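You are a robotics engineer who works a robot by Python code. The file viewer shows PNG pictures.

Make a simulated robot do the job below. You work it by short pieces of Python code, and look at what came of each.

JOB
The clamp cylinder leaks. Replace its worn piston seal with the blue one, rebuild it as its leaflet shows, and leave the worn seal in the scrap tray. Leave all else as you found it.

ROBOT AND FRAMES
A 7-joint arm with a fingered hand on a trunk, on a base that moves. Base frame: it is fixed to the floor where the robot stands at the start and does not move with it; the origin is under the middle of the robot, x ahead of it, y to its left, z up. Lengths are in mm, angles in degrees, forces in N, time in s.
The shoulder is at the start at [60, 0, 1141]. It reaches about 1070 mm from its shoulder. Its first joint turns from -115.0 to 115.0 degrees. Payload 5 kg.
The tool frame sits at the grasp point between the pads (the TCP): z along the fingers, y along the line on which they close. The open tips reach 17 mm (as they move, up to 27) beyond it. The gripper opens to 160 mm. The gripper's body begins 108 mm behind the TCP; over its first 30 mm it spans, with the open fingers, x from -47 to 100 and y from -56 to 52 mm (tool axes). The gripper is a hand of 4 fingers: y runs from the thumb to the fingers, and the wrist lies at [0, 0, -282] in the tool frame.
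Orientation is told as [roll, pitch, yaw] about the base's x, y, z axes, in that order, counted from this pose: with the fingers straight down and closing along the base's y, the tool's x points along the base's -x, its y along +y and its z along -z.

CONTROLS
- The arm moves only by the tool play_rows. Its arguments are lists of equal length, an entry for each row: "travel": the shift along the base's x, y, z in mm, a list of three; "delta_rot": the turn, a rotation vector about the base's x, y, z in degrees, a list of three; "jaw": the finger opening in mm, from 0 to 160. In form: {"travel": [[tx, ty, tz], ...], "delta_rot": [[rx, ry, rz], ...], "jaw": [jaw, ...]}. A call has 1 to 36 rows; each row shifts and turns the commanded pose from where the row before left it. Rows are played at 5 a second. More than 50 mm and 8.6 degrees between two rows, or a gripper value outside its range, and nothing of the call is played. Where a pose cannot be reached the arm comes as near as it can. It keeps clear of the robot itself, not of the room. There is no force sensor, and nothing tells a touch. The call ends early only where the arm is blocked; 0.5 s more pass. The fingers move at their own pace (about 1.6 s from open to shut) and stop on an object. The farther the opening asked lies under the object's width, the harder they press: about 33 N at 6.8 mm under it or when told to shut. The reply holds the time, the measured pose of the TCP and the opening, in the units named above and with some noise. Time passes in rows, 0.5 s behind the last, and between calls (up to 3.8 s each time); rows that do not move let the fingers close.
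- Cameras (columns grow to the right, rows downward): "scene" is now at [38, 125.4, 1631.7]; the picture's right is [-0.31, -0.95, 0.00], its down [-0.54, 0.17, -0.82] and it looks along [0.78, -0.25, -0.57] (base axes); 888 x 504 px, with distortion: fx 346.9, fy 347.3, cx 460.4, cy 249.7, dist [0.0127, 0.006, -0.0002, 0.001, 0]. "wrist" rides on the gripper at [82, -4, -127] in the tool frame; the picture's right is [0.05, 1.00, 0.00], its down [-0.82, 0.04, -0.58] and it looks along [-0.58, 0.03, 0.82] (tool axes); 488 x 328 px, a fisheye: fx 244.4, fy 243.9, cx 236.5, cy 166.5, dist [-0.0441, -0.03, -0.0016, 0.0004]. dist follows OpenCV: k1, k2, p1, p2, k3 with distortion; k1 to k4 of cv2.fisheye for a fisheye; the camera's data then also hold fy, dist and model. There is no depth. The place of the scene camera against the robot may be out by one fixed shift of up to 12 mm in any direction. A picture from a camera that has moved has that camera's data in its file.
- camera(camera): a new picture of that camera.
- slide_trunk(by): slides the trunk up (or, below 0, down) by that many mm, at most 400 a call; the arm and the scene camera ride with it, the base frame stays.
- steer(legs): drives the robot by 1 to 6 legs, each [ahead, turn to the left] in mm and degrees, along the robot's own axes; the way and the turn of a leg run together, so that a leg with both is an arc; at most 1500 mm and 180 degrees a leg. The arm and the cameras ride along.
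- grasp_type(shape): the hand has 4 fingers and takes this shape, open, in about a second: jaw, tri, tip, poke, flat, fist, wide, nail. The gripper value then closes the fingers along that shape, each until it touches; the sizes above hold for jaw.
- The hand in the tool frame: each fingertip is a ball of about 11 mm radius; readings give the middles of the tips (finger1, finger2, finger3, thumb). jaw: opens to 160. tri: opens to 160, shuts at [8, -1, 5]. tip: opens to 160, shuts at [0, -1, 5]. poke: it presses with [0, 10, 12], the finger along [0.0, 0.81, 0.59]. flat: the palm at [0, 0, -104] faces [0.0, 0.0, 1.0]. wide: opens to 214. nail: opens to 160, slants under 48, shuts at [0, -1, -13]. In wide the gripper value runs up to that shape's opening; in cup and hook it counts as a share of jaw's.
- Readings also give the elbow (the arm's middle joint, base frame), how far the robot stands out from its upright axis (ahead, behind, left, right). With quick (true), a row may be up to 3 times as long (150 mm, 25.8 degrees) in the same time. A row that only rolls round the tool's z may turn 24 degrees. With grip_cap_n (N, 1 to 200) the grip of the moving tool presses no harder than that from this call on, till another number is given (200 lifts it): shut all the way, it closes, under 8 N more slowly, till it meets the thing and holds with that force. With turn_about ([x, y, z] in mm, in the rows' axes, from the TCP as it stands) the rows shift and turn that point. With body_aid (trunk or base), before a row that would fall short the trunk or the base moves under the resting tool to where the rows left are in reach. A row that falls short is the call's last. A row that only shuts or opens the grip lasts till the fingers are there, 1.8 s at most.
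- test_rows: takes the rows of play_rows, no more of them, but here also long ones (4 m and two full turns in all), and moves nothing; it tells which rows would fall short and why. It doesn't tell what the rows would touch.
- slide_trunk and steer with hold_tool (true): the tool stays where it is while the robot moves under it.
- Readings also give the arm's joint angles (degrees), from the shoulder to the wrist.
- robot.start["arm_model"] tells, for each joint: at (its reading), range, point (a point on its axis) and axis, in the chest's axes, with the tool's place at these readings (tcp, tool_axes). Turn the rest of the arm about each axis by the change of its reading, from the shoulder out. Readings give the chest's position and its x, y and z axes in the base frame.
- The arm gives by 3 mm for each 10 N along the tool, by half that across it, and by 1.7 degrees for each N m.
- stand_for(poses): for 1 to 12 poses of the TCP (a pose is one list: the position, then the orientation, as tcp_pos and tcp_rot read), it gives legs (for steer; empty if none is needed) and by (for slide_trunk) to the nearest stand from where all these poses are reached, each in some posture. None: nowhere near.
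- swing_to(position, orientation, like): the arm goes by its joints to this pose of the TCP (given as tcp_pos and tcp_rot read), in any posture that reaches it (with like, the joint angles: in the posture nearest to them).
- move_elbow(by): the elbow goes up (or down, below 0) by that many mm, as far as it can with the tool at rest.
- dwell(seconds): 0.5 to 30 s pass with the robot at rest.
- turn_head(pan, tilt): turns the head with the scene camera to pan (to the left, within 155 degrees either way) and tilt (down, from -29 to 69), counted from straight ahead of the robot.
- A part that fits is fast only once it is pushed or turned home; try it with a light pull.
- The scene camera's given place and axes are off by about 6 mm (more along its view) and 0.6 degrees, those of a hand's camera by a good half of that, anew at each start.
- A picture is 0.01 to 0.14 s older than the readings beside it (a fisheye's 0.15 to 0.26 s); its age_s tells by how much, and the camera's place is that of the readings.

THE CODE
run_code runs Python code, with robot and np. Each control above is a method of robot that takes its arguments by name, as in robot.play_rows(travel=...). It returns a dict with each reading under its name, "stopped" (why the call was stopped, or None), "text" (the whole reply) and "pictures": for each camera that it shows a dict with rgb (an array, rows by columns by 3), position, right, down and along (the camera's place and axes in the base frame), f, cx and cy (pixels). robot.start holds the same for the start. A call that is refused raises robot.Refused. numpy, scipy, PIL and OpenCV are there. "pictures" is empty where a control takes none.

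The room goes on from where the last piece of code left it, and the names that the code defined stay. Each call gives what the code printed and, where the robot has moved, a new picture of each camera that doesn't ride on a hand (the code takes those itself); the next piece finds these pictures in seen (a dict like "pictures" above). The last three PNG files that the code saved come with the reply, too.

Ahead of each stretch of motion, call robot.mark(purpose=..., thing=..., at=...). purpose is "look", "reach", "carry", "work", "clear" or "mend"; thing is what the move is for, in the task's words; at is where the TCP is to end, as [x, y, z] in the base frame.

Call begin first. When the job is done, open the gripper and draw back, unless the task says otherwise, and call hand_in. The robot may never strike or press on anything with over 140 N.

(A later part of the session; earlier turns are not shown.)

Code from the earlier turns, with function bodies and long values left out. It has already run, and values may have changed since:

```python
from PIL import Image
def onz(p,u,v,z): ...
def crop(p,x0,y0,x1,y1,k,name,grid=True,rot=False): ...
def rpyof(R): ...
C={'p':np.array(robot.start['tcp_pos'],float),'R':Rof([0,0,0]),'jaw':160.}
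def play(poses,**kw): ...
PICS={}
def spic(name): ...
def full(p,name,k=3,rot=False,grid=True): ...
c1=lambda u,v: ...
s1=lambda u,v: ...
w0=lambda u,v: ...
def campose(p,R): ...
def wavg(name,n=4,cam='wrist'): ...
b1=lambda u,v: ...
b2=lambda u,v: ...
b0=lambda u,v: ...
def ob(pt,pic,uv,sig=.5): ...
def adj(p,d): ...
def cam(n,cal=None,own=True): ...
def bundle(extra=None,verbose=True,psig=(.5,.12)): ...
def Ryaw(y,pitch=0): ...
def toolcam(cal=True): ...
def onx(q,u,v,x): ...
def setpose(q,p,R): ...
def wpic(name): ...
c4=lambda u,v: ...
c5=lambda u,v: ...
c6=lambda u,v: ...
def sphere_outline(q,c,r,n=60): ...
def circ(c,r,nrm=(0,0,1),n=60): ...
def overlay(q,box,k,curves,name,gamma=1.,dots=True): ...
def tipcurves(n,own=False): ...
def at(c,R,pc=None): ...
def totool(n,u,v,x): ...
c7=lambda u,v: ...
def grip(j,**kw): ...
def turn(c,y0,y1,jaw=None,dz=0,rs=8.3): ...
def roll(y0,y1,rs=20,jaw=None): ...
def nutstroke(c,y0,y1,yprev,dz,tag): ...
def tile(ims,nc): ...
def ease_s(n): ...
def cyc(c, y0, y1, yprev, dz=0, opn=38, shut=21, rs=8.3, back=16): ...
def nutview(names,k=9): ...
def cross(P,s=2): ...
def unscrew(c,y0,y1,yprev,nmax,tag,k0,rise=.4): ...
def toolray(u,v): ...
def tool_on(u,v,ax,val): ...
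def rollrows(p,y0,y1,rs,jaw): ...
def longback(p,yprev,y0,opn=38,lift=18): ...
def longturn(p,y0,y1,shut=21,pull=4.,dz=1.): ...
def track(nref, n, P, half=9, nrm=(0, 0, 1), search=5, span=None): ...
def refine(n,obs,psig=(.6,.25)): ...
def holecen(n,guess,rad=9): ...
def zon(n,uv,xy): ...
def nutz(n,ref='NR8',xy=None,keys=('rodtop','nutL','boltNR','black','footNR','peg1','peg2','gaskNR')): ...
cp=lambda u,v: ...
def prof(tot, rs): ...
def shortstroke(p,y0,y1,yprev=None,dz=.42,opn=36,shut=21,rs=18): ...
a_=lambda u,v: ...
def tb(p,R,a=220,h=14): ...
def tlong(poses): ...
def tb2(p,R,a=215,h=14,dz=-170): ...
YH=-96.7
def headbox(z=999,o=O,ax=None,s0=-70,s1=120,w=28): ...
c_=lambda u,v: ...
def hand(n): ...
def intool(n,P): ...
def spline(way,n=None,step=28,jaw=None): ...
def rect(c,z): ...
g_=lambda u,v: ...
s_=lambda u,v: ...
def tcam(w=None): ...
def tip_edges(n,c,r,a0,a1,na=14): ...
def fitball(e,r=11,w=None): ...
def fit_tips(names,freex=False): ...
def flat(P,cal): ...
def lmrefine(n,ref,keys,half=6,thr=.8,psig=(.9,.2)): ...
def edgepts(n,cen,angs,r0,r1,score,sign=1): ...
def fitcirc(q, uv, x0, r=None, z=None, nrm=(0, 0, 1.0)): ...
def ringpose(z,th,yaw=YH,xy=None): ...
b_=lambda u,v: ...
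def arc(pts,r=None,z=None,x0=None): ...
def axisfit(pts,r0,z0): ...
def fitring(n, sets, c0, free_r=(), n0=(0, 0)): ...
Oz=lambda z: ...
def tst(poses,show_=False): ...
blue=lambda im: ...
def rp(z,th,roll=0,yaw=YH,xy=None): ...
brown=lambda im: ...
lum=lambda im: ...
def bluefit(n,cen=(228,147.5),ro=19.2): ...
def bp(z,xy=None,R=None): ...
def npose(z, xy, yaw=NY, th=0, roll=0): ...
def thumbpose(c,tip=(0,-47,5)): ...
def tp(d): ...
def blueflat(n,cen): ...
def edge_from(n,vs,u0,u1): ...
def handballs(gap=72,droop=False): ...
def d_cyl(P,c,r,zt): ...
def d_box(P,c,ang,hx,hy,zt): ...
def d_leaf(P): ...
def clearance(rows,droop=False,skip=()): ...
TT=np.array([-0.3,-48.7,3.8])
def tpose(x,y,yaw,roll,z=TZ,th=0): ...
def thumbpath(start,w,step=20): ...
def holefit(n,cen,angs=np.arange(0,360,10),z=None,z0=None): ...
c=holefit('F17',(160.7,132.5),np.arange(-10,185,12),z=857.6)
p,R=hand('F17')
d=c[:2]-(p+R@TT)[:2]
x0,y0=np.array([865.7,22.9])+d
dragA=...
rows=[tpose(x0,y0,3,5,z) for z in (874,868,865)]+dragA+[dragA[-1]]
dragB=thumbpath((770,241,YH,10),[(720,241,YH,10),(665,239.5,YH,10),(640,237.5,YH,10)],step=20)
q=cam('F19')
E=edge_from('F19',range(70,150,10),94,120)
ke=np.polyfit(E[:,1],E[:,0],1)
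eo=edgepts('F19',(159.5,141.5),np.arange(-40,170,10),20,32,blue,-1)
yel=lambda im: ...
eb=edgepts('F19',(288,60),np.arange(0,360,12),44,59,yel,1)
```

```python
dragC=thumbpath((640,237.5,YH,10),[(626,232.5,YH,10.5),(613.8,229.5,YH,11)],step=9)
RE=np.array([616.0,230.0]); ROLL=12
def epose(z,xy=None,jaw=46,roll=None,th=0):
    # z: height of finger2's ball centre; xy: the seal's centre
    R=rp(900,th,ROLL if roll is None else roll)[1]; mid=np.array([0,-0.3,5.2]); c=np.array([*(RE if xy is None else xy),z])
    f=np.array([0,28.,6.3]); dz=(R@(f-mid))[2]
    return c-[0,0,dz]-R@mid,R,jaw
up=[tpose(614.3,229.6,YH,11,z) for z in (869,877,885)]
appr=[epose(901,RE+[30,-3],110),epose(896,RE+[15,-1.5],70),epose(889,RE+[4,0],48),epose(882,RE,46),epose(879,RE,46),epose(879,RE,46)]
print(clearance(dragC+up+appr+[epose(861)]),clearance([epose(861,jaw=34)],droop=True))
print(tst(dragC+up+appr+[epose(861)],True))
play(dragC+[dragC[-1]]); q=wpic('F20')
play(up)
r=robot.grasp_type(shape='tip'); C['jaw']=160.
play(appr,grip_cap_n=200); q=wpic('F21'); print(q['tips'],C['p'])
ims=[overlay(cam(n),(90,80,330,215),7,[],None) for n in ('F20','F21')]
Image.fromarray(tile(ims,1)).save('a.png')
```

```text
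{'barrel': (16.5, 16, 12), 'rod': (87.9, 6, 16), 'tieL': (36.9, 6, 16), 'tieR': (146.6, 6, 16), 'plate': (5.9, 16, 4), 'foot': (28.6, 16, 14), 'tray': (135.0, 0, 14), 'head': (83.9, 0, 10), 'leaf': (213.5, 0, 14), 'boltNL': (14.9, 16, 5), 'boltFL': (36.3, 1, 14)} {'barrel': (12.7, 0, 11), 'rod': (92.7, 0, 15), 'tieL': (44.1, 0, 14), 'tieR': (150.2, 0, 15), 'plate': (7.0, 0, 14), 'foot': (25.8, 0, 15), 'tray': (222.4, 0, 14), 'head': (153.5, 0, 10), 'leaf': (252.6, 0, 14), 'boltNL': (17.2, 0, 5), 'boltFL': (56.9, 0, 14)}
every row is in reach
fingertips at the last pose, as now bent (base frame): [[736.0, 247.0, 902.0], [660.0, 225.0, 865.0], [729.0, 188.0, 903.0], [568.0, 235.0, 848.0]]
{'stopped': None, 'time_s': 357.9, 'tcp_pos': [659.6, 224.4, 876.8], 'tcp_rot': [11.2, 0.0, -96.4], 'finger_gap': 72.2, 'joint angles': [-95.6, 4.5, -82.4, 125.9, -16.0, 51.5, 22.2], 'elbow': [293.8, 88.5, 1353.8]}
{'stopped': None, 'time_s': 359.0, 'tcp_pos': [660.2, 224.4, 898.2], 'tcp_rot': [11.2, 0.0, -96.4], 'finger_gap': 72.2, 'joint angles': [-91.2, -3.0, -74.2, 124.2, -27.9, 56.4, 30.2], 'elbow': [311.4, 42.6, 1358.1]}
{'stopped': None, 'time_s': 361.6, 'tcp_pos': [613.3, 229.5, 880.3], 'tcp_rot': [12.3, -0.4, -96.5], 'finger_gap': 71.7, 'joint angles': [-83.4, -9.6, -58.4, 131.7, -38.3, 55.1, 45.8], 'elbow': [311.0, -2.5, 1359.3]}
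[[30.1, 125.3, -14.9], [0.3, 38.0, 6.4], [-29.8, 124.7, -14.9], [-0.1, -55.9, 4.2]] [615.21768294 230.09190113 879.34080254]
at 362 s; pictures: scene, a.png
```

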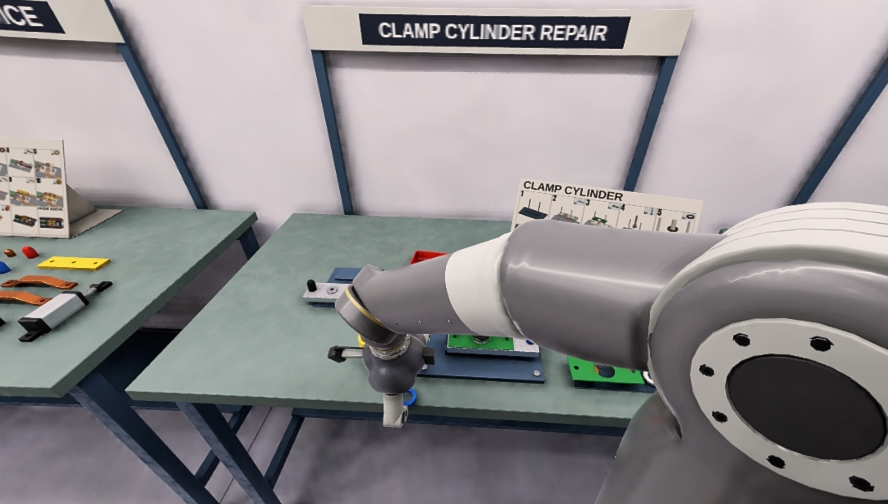

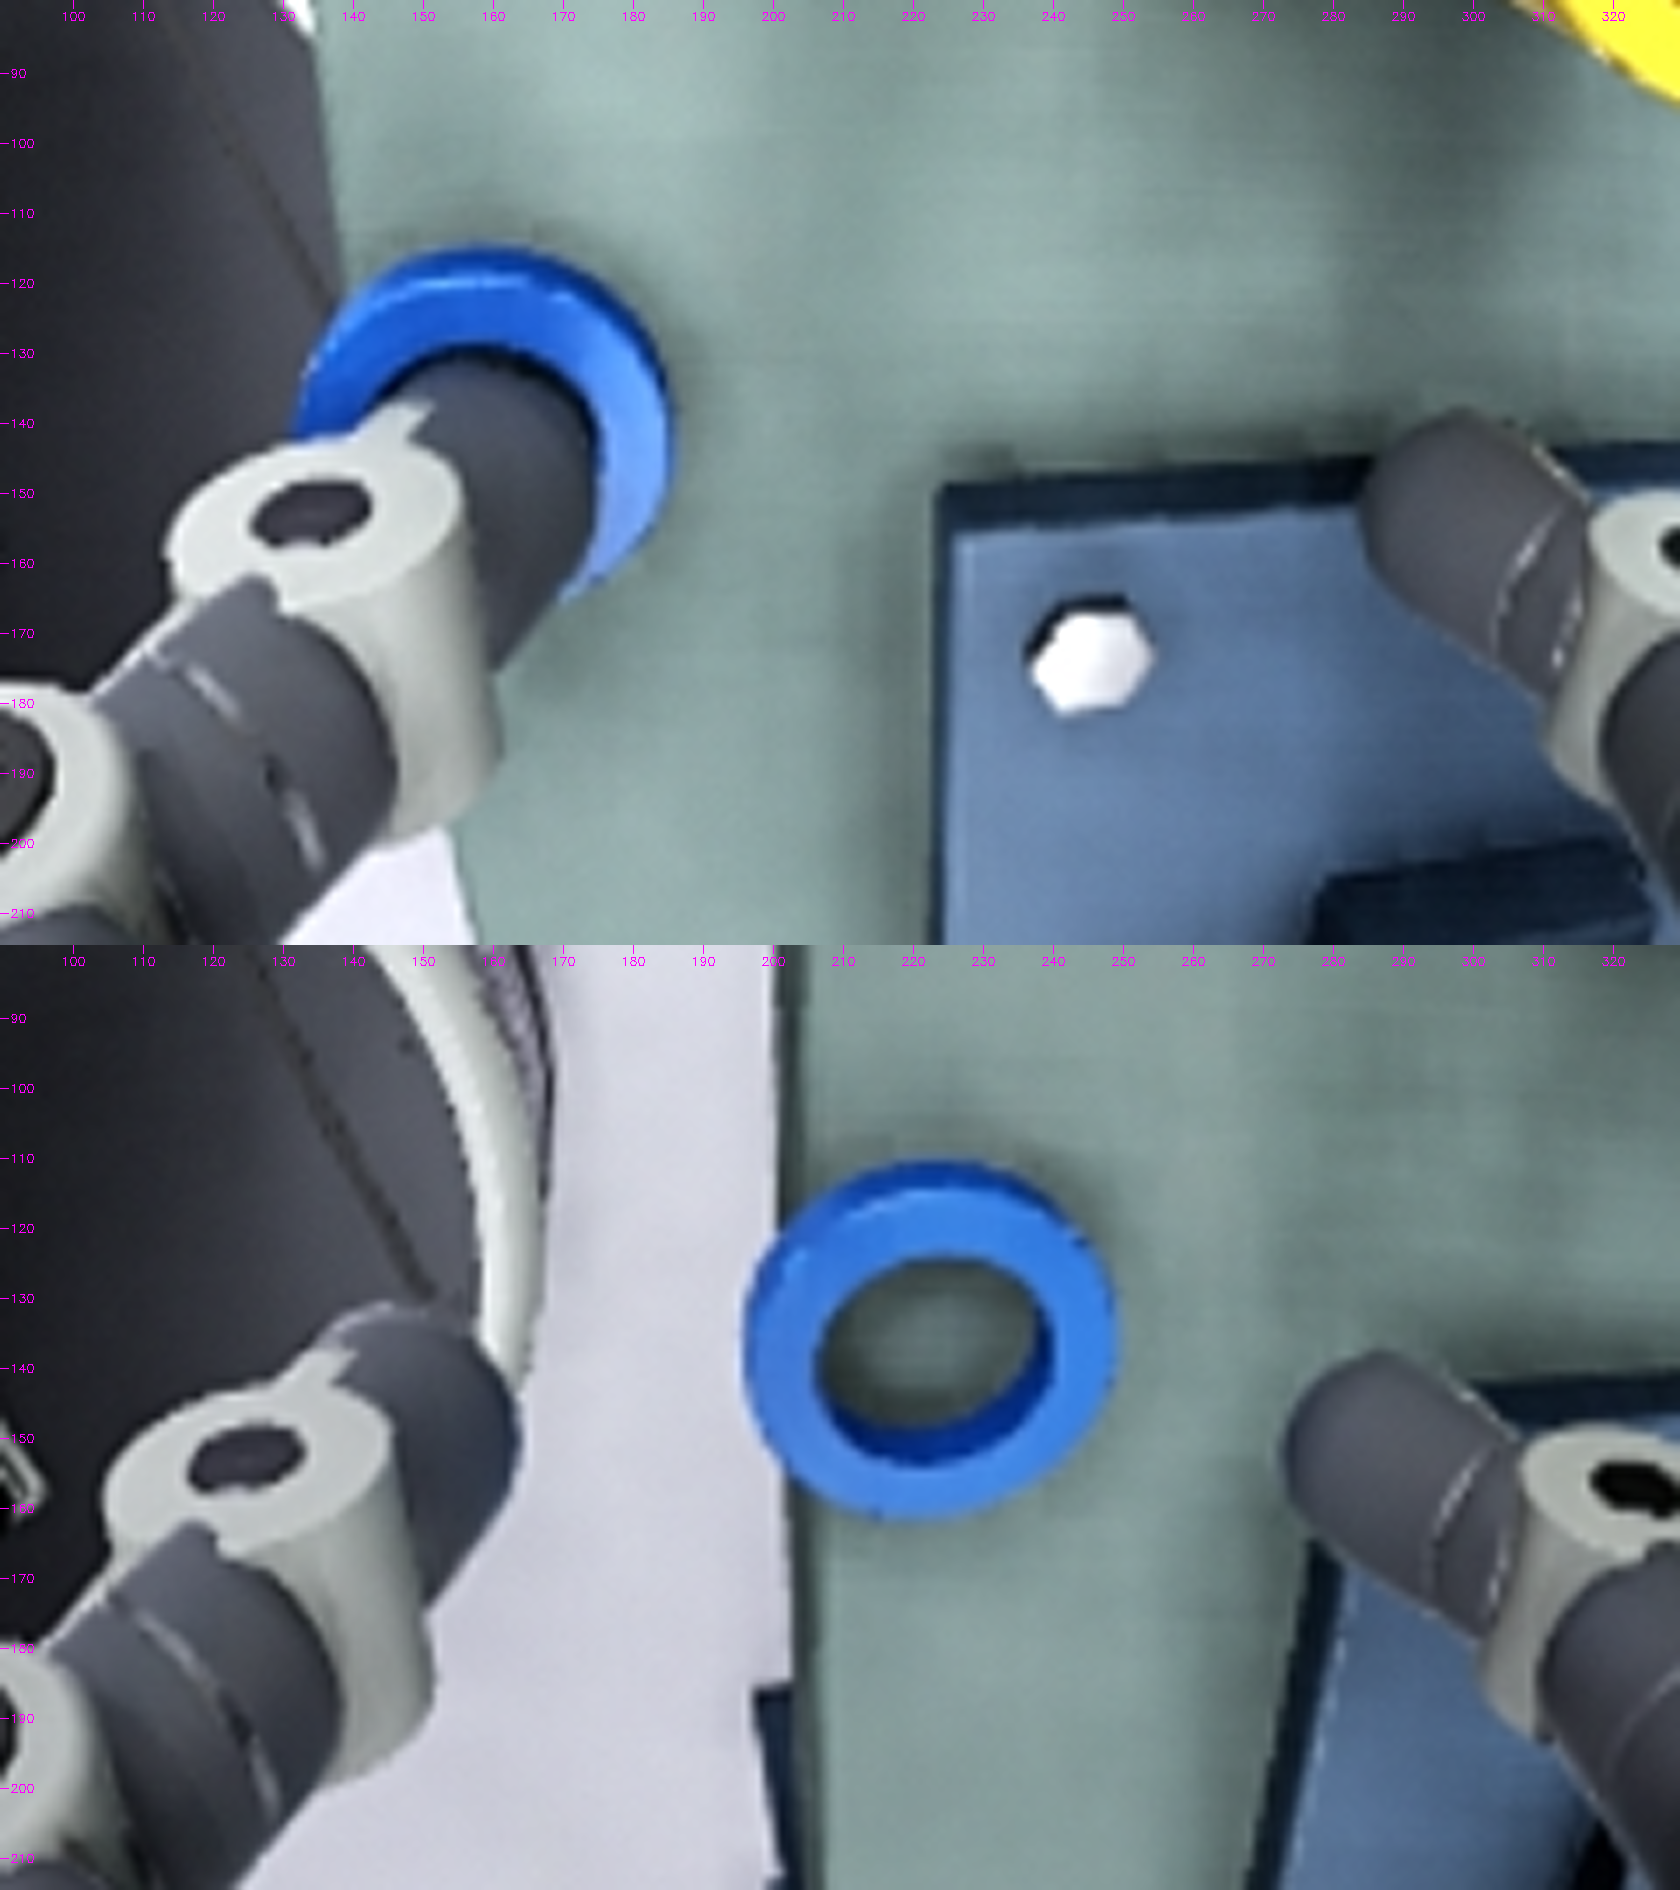

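```python
q=wpic('F22'); q=cam('F22')
c=holefit('F22',(222.7,138.7),z0=857.5); c2=holefit('F22',(222.7,138.7),z=857.5)
p,R=hand('F22'); print(p,rpyof(R),C['p'])
print('edge',[onz(q,u,v,850.3).round(1) for u,v in ((205,100),(207,180))])
print('balls',tool_on(194,151,0,0).round(1),tool_on(265,153,0,0).round(1))
crop(q,140,90,320,200,9,'a.png')
```

```text
F22 [613.82 228.26 857.88] 12.3 0.19 [-1.02 -4.14 22.05]
F22 [613.86 228.03 857.5 ] 12.33 0.2 [-1.24 -4.15 22.44]
[613.3 229.5 880.3] [ 12.3  -0.4 -96.5] [615.21768294 230.09190113 879.34080254]
edge [array([605.1, 257.4, 850.3]), array([597.8, 188.5, 850.3])]
balls [  0.  -22.6   4.3] [ 0.  23.6  4.9]
at 362 s; pictures: a.png
```

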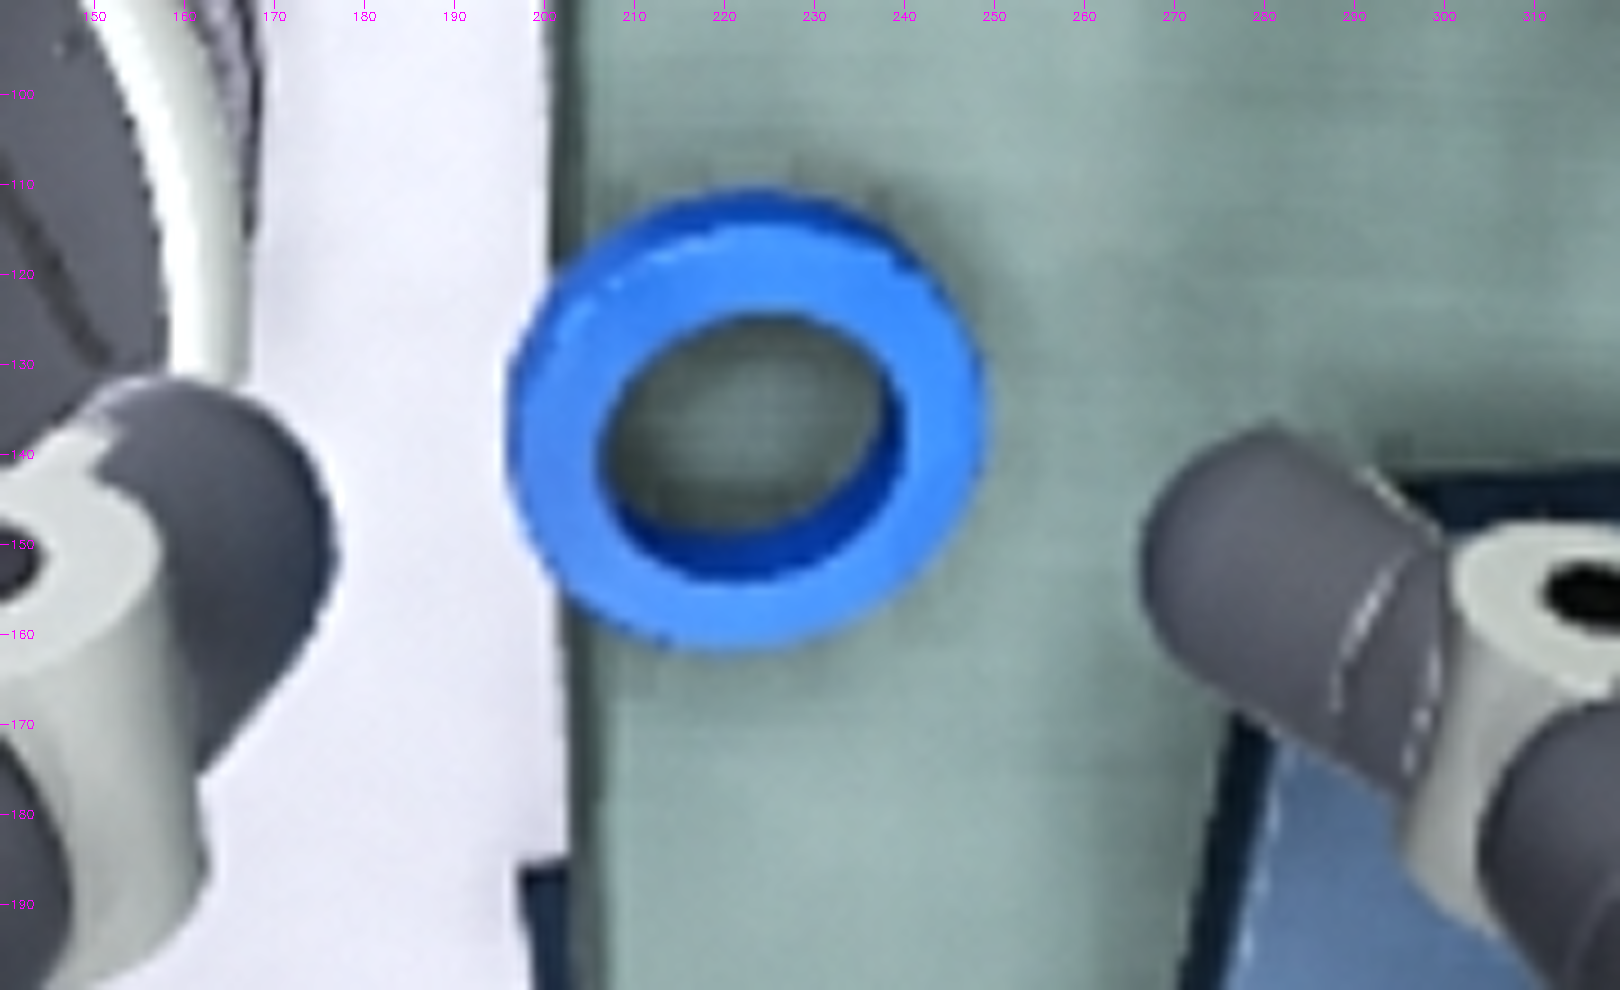

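```python
RE=np.array([616.7,228.7])
rows=[epose(z) for z in (878,875,870,865,862,860.9,860.9)]
print(clearance(rows))
play(rows); q=wpic('F23'); print(q['tips'],C['p'])
c=holefit('F23',(228.5,153),z0=857.5)
crop(q,140,90,320,200,9,'a.png')
```

```text
{'barrel': (17.4, 5, 12), 'rod': (88.0, 0, 15), 'tieL': (37.9, 6, 15), 'tieR': (146.5, 0, 15), 'plate': (4.4, 5, 4), 'foot': (27.3, 5, 14), 'tray': (200.9, 5, 14), 'head': (136.7, 5, 10), 'leaf': (245.3, 6, 14), 'boltNL': (13.7, 6, 5), 'boltFL': (45.3, 5, 14)}
{'stopped': None, 'time_s': 363.6, 'tcp_pos': [614.7, 228.5, 862.4], 'tcp_rot': [12.3, -0.4, -96.5], 'finger_gap': 45.1, 'joint angles': [-83.8, -6.4, -60.7, 133.1, -34.4, 50.3, 44.7], 'elbow': [310.5, 23.9, 1357.2]}
[[30.6, 124.6, -13.8], [-0.8, 33.0, 5.6], [-29.8, 124.7, -14.9], [0.2, -36.6, 3.5]] [615.91768294 228.79190113 861.24080254]
F23 [613.99 229.13 857.95] 12.3 0.21 [ 0.58 -1.71  4.18]
at 364 s; pictures: scene, a.png
```

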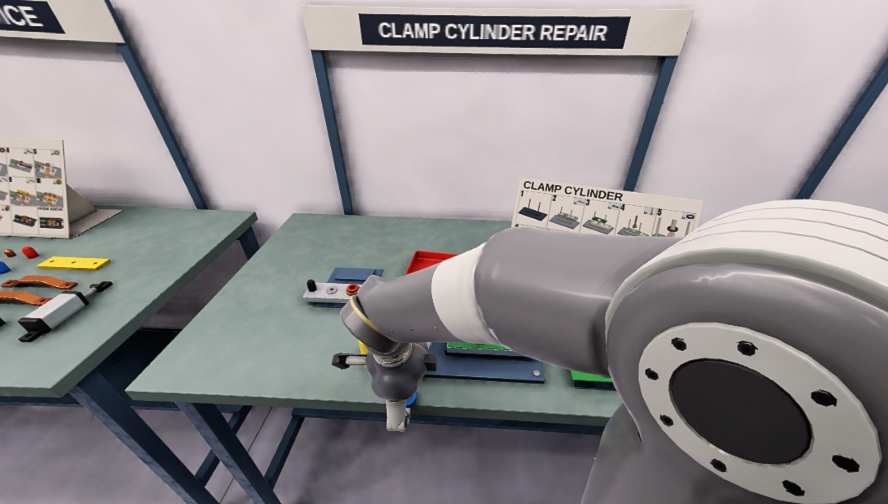

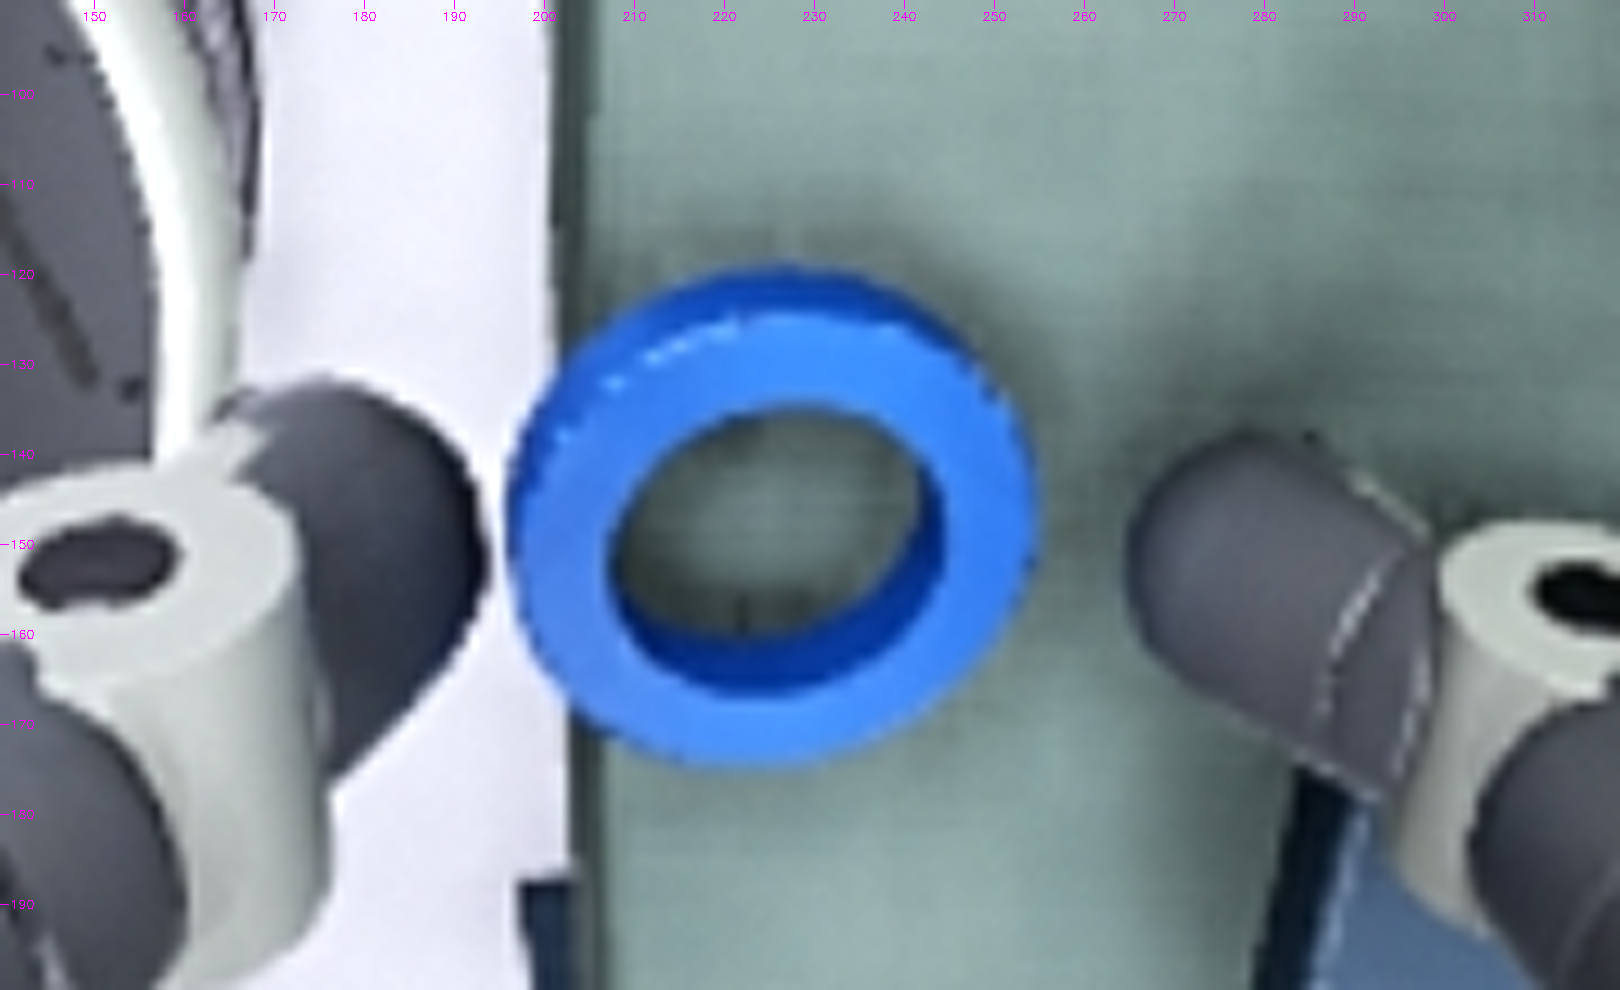

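```python
RE=np.array([615.9,229.1])
pe,Re_,_=epose(860.2)
play([(pe,Re_,46),(pe,Re_,26)]+[(pe,Re_,26)]*2,grip_cap_n=5)
q=wpic('F24'); print(q['tips'])
crop(q,160,100,300,200,11,'a.png')
```

```text
{'stopped': None, 'time_s': 365.3, 'tcp_pos': [614.5, 229.5, 861.2], 'tcp_rot': [12.5, -0.4, -96.4], 'finger_gap': 34.6, 'joint angles': [-83.8, -6.4, -60.4, 133.2, -34.5, 50.0, 45.3], 'elbow': [310.5, 23.9, 1357.2]}
[[29.4, 111.6, -5.0], [-0.1, 29.7, 6.1], [-29.4, 111.3, -5.2], [-0.2, -26.4, 4.2]]
at 365 s; pictures: scene, a.png
```

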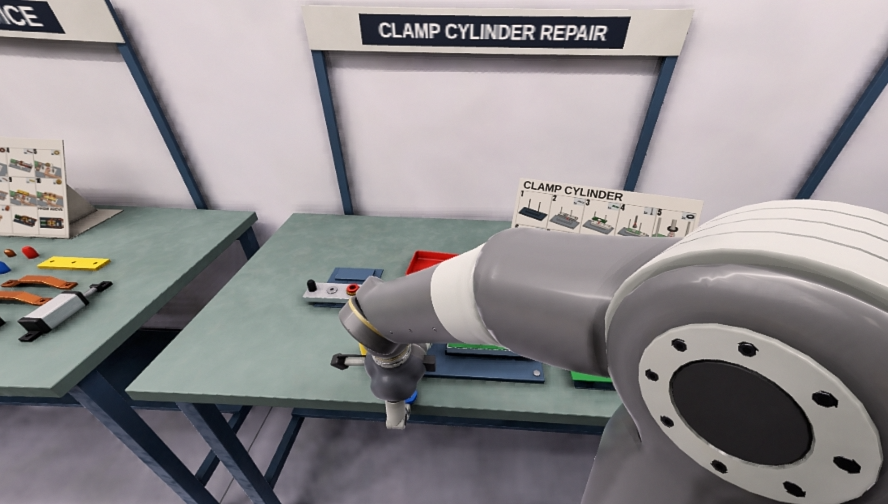

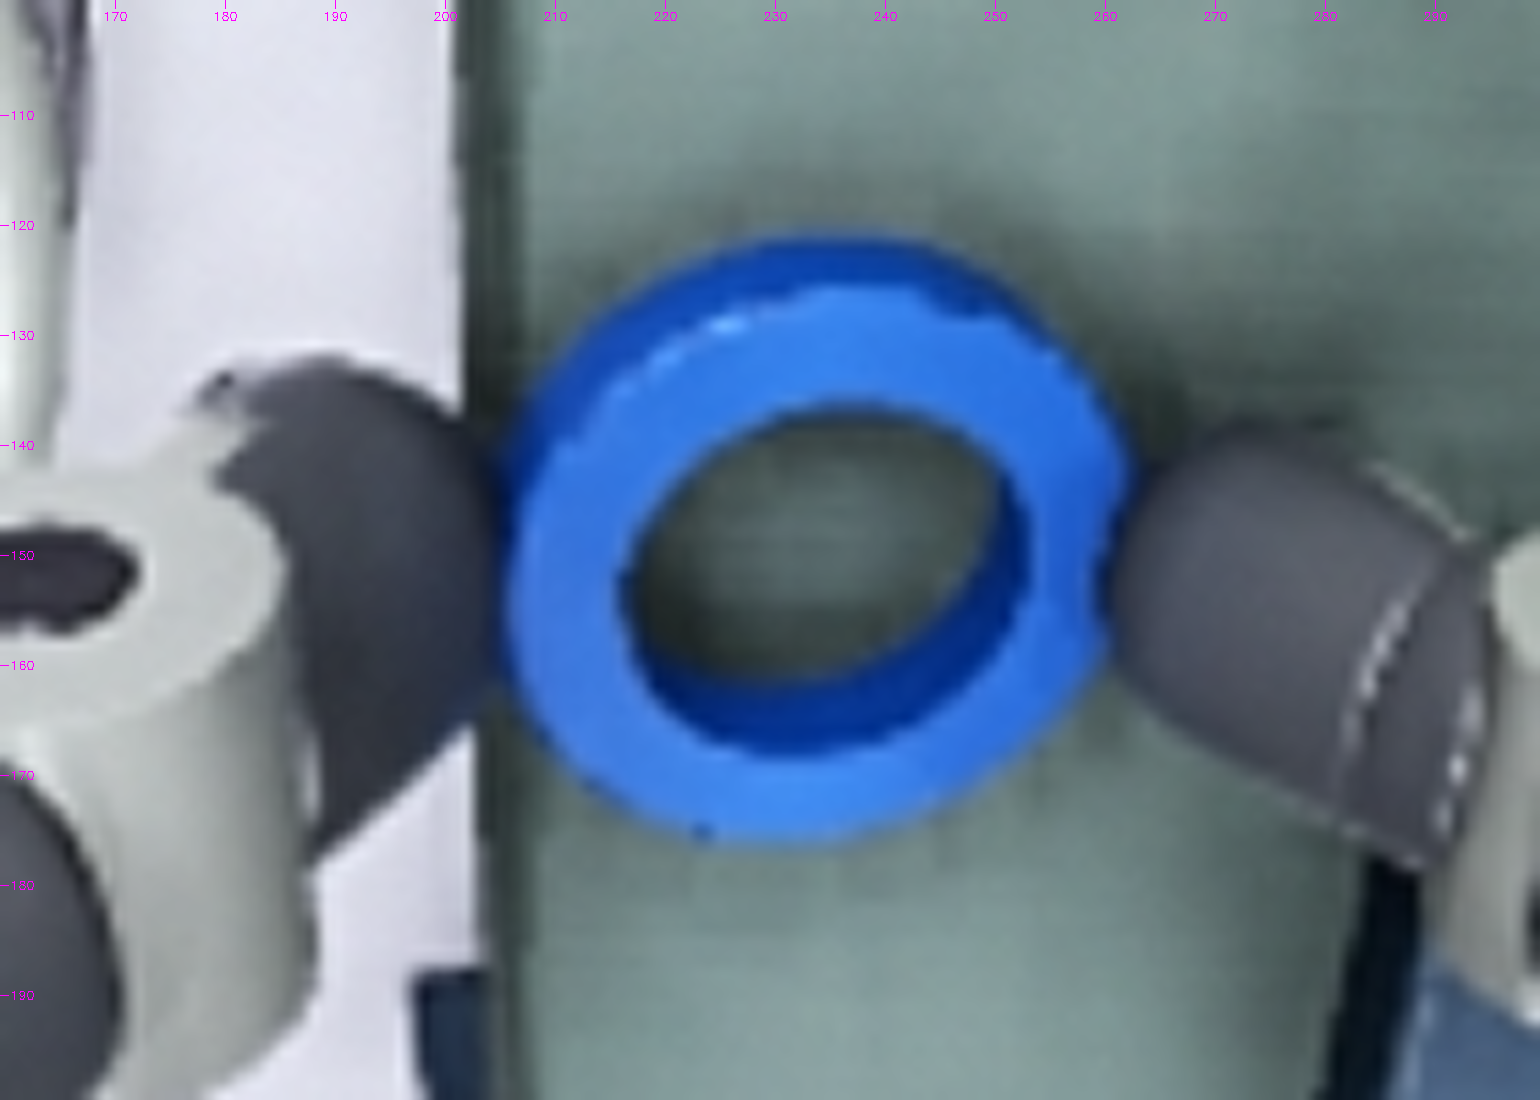

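```python
out=np.array([-0.993,0.117,0])
rows=[(pe+out*1.5,Re_,26),(pe+out*3+[0,0,.3],Re_,26)]+[(pe+out*3+[0,0,.3],Re_,26)]*2
play(rows); q=wpic('F25'); print(q['tips'])
rows=[(pe+out*o+[0,0,z],Re_,26) for o,z in ((3,2.5),(3,6),(1,10.5),(-4,15),(-11,18),(-16,19),(-16,19))]
play(rows); q=wpic('F26'); print(q['tips'])
ims=[overlay(cam(n),(160,105,300,195),11,[],None) for n in ('F25','F26')]
Image.fromarray(tile(ims,1)).save('a.png')
```

```text
{'stopped': None, 'time_s': 366.3, 'tcp_pos': [611.5, 231.5, 861.3], 'tcp_rot': [12.5, -0.3, -96.3], 'finger_gap': 34.9, 'joint angles': [-83.6, -7.0, -59.6, 133.6, -35.4, 50.3, 46.2], 'elbow': [312.8, 17.6, 1355.7]}
[[30.0, 107.8, -1.0], [-0.1, 29.7, 6.1], [-30.9, 100.4, 1.4], [-0.2, -26.4, 4.2]]
{'stopped': None, 'time_s': 368.0, 'tcp_pos': [630.9, 228.6, 879.7], 'tcp_rot': [12.3, -0.4, -96.4], 'finger_gap': 34.6, 'joint angles': [-82.9, -6.2, -61.3, 129.9, -33.6, 53.4, 40.5], 'elbow': [311.1, 21.3, 1356.8]}
[[30.3, 99.6, 2.0], [0.3, 29.1, 6.1], [-30.9, 100.4, 1.4], [-0.2, -26.4, 4.2]]
at 368 s; pictures: scene, a.png
```

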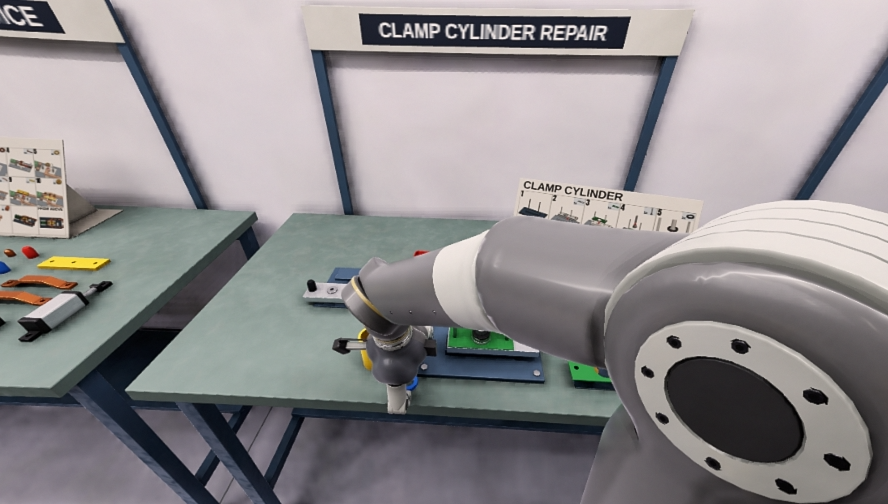

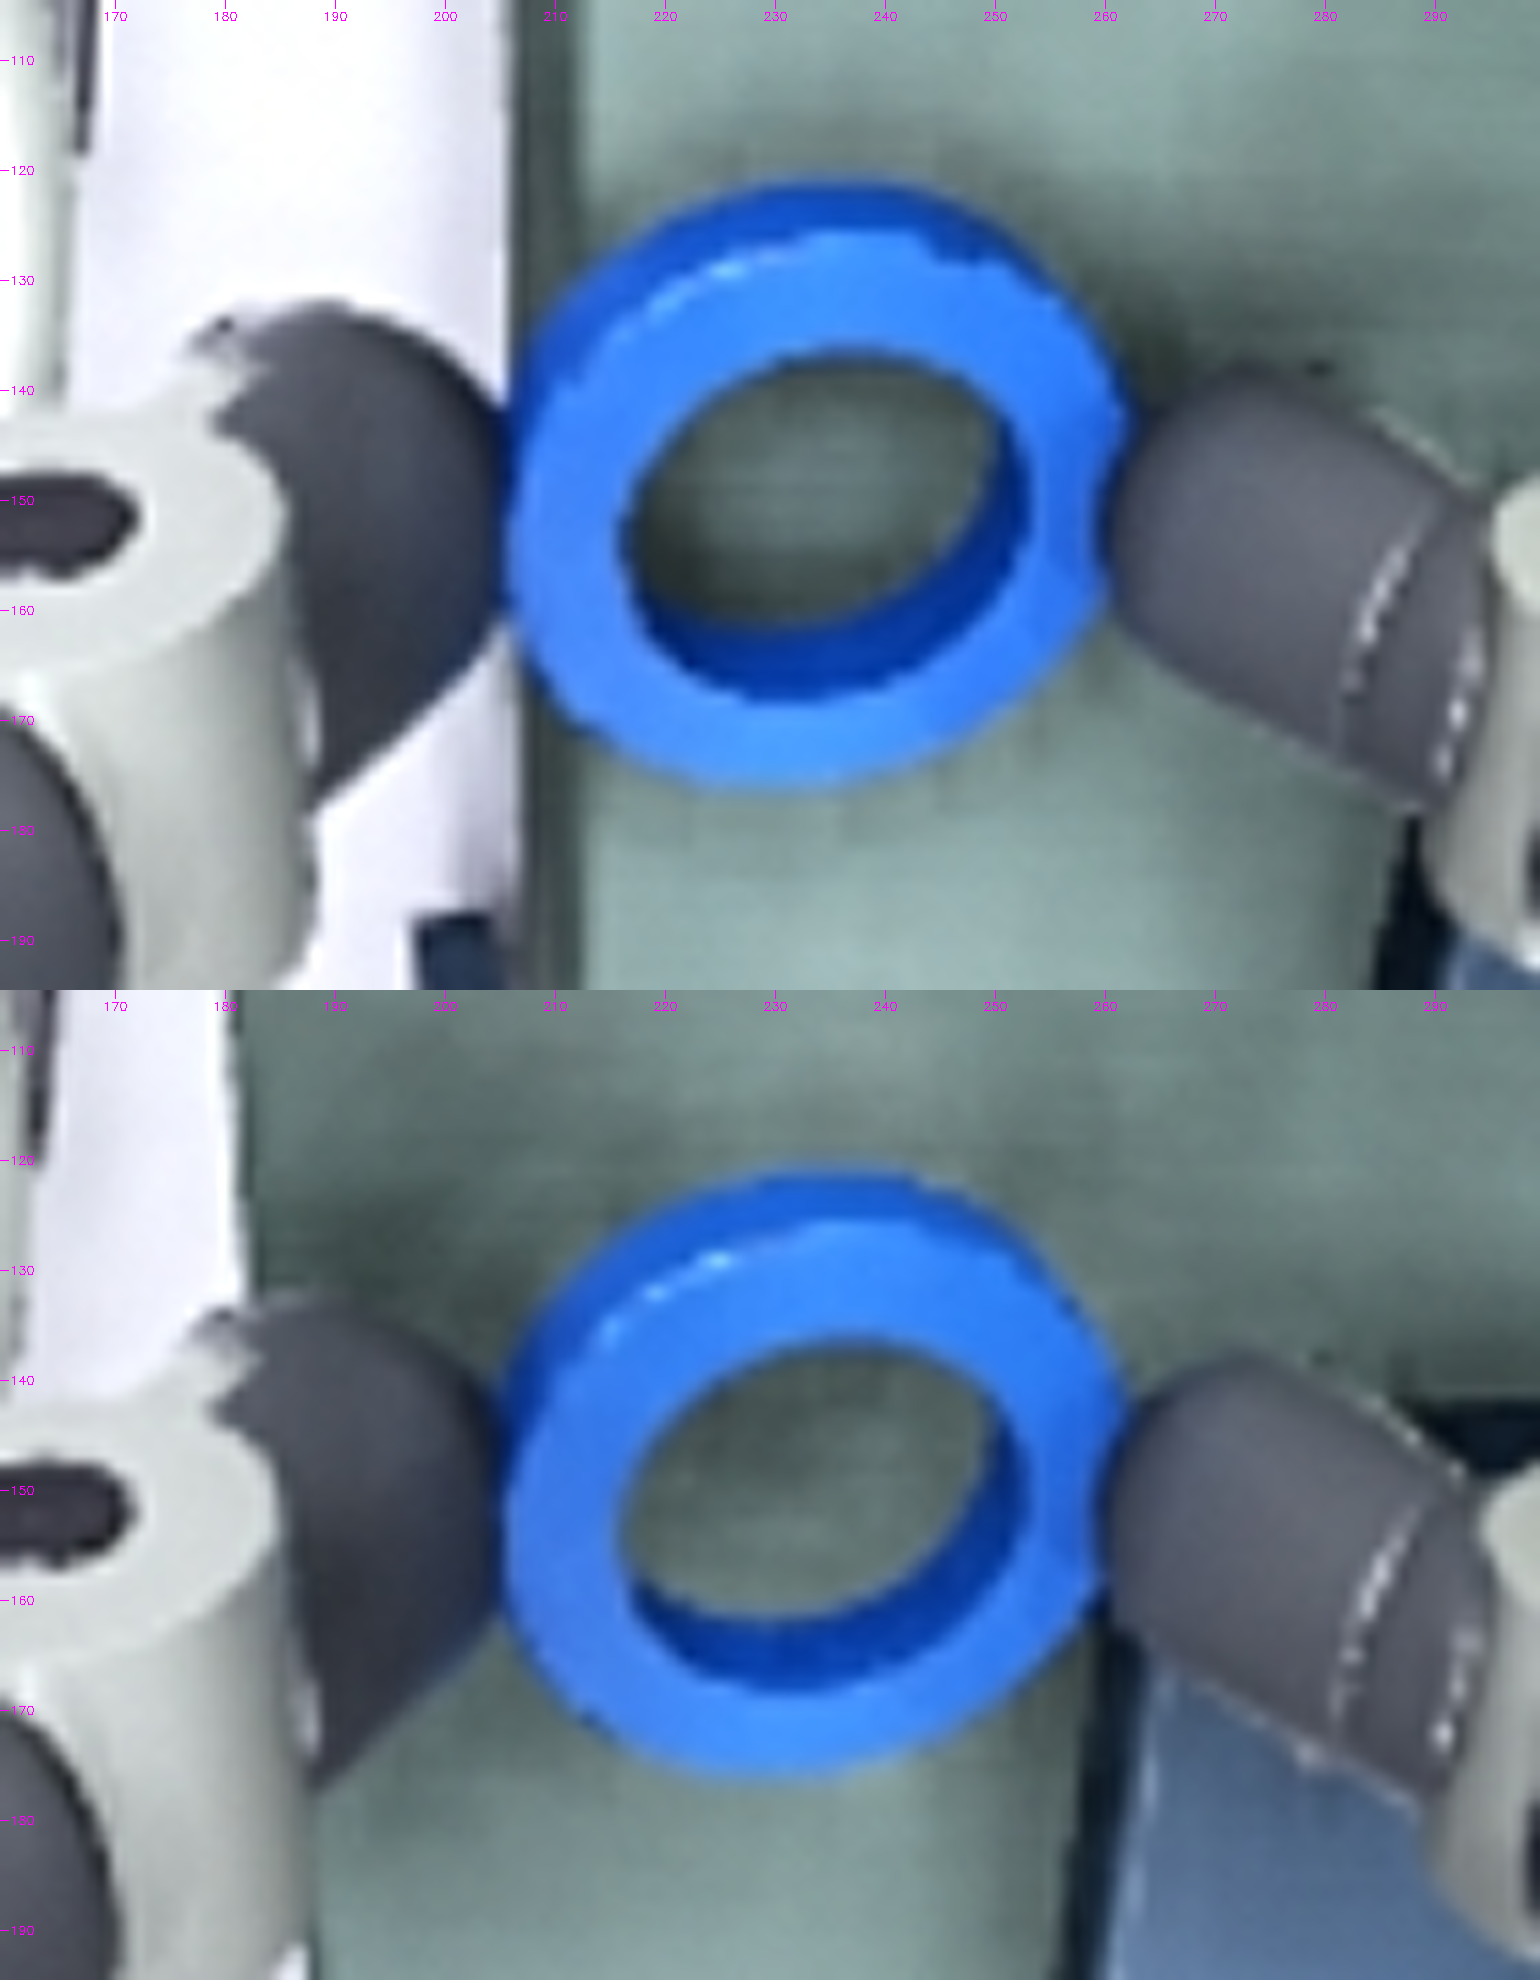

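```python
def bluefit2(n,cen,ro=19.15,n0=(0,0)):
    b2=lambda im: im[:,:,2]-0.5*im[:,:,0]-0.5*im[:,:,1]
    eo=edgepts(n,cen,np.arange(215,330,10),17,33,b2,-1)
    en=edgepts(n,cen,np.arange(45,100,10),20,30,lambda im: im[:,:,1],-1)
    ei=edgepts(n,cen,np.arange(225,380,15),10,21,lambda im: im[:,:,1]+im[:,:,2],1)
    ei2=edgepts(n,cen,np.arange(60,200,15),10,21,b2,1)
    p,R=hand(n)
    c,nr,rs,e=fitring(n,[(np.vstack([eo]),ro,0),(np.vstack([ei,ei2]),12.3,0)],p+R@[0,3,3],n0=n0)
    print(n,c.round(2),np.degrees(nr[:2]).round(1),round(e,2),'tool',intool(n,c).round(2),(nr@R).round(3))
    return intool(n,c),nr@R,c,nr
q=wpic('F27')
for n in ('F24','F25','F26','F27'): ct,nt,c,nr=bluefit2(n,(234,152))
for nm,t in (('finger',[0,29.3,6.2]),('thumb',[0,-27,4.1])): print(nm,'above top',((np.array(t)-ct)@nt).round(1))
im=overlay(cam('F27'),(185,105,280,190),14,[circ(c,19.15,nr),circ(c,12.3,nr),circ(c-7*nr,19.15,nr),circ(c-7*nr,12.3,nr)],'a.png')
```

```text
F24 [619.06 229.16 858.78] [ 1.1 -1.8] 0.16 tool [0.19 3.94 3.35] [-0.036  0.238 -0.971]
F25 [616.08 230.95 858.64] [ 1.2 -1.5] 0.13 tool [-0.03  3.93  3.59] [-0.03   0.239 -0.971]
F26 [635.33 227.52 876.16] [ 1.  -1.4] 0.19 tool [-0.55  3.66  4.43] [-0.03   0.233 -0.972]
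F27 [635.36 227.54 876.2 ] [ 1.1 -1.5] 0.18 tool [-0.53  3.7   4.39] [-0.03   0.234 -0.972]
finger above top 4.2
thumb above top -6.9
at 368 s; pictures: a.png
```

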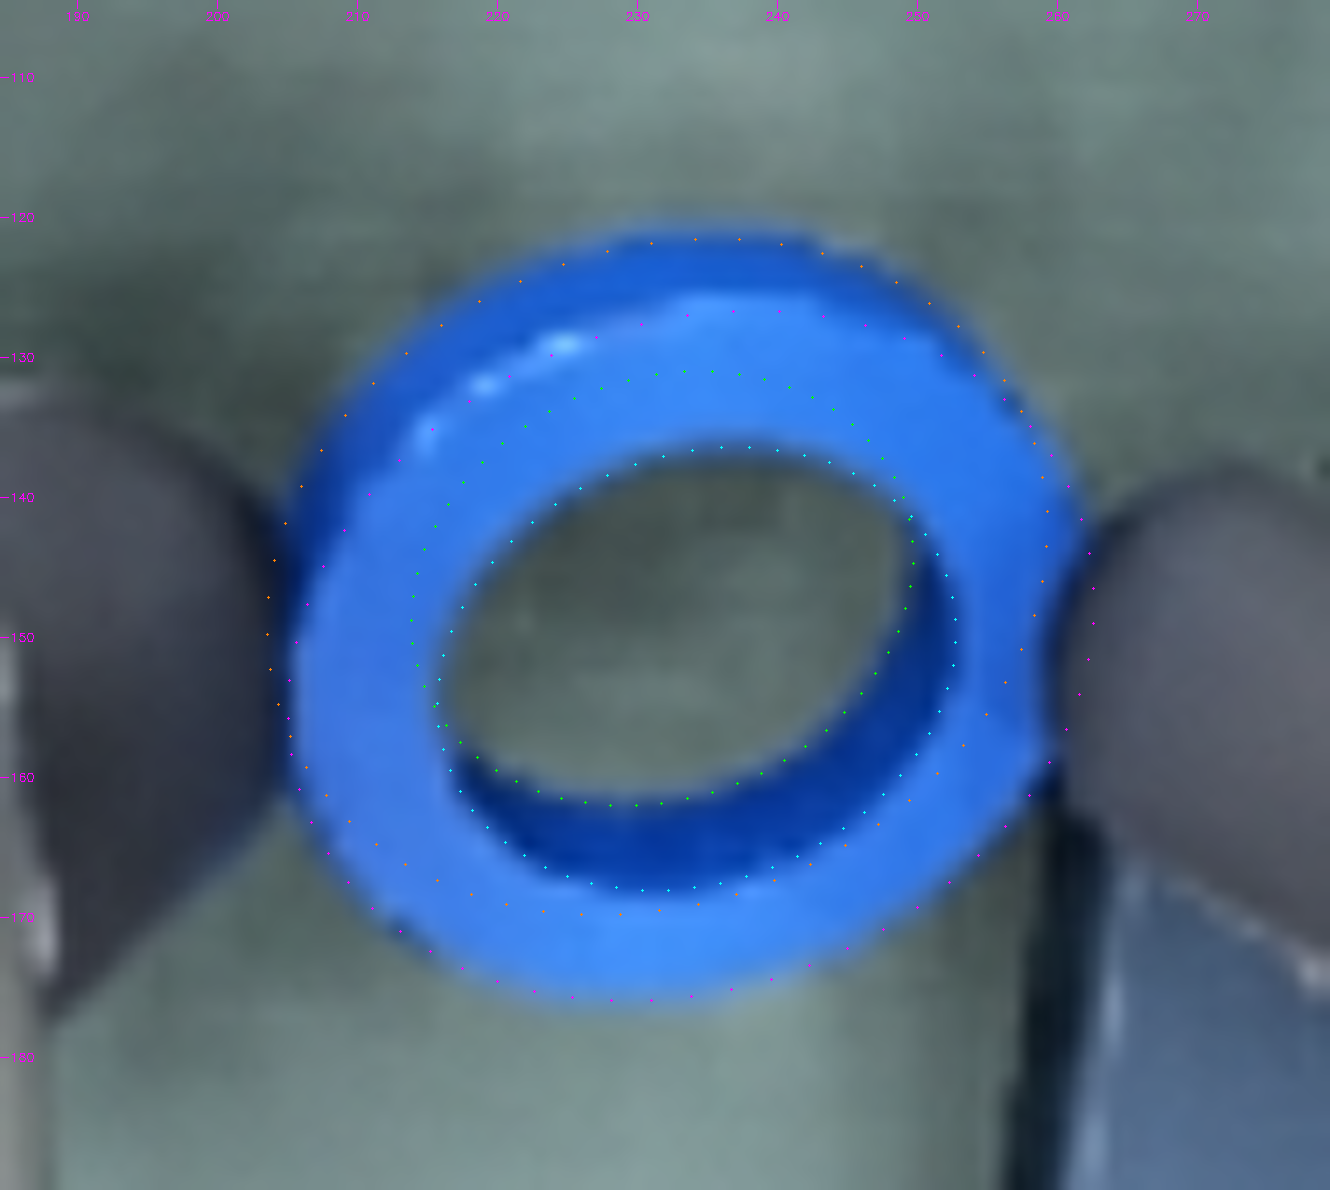

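```python
for uv in ((303,306),(309,285),(314,260),(318,240),(321,222),(300,193)): print(uv,[tool_on(*uv,0,x).round(0).tolist() for x in (3,0,-5)])
full(PICS['F27'],'b.png',3)
q=cam('E5')
im=overlay(q,(195,80,265,150),14,[circ(Oz(917.5),19),circ(Oz(930),12),circ(Oz(934),12),circ(Oz(940),8)],'a.png')
crop(PICS['SR6'],462,305,502,350,24,'c.png')
```

```text
(303, 306) [[3.0, 27.0, -99.0], [0.0, 28.0, -98.0], [-5.0, 30.0, -96.0]]
(309, 285) [[3.0, 31.0, -90.0], [0.0, 32.0, -89.0], [-5.0, 34.0, -86.0]]
(314, 260) [[3.0, 35.0, -79.0], [-0.0, 37.0, -77.0], [-5.0, 39.0, -74.0]]
(318, 240) [[3.0, 39.0, -68.0], [0.0, 41.0, -66.0], [-5.0, 43.0, -62.0]]
(321, 222) [[3.0, 44.0, -58.0], [0.0, 45.0, -55.0], [-5.0, 48.0, -51.0]]
(300, 193) [[3.0, 37.0, -37.0], [0.0, 39.0, -34.0], [-5.0, 41.0, -28.0]]
at 368 s; pictures: b.png, a.png, c.png
```

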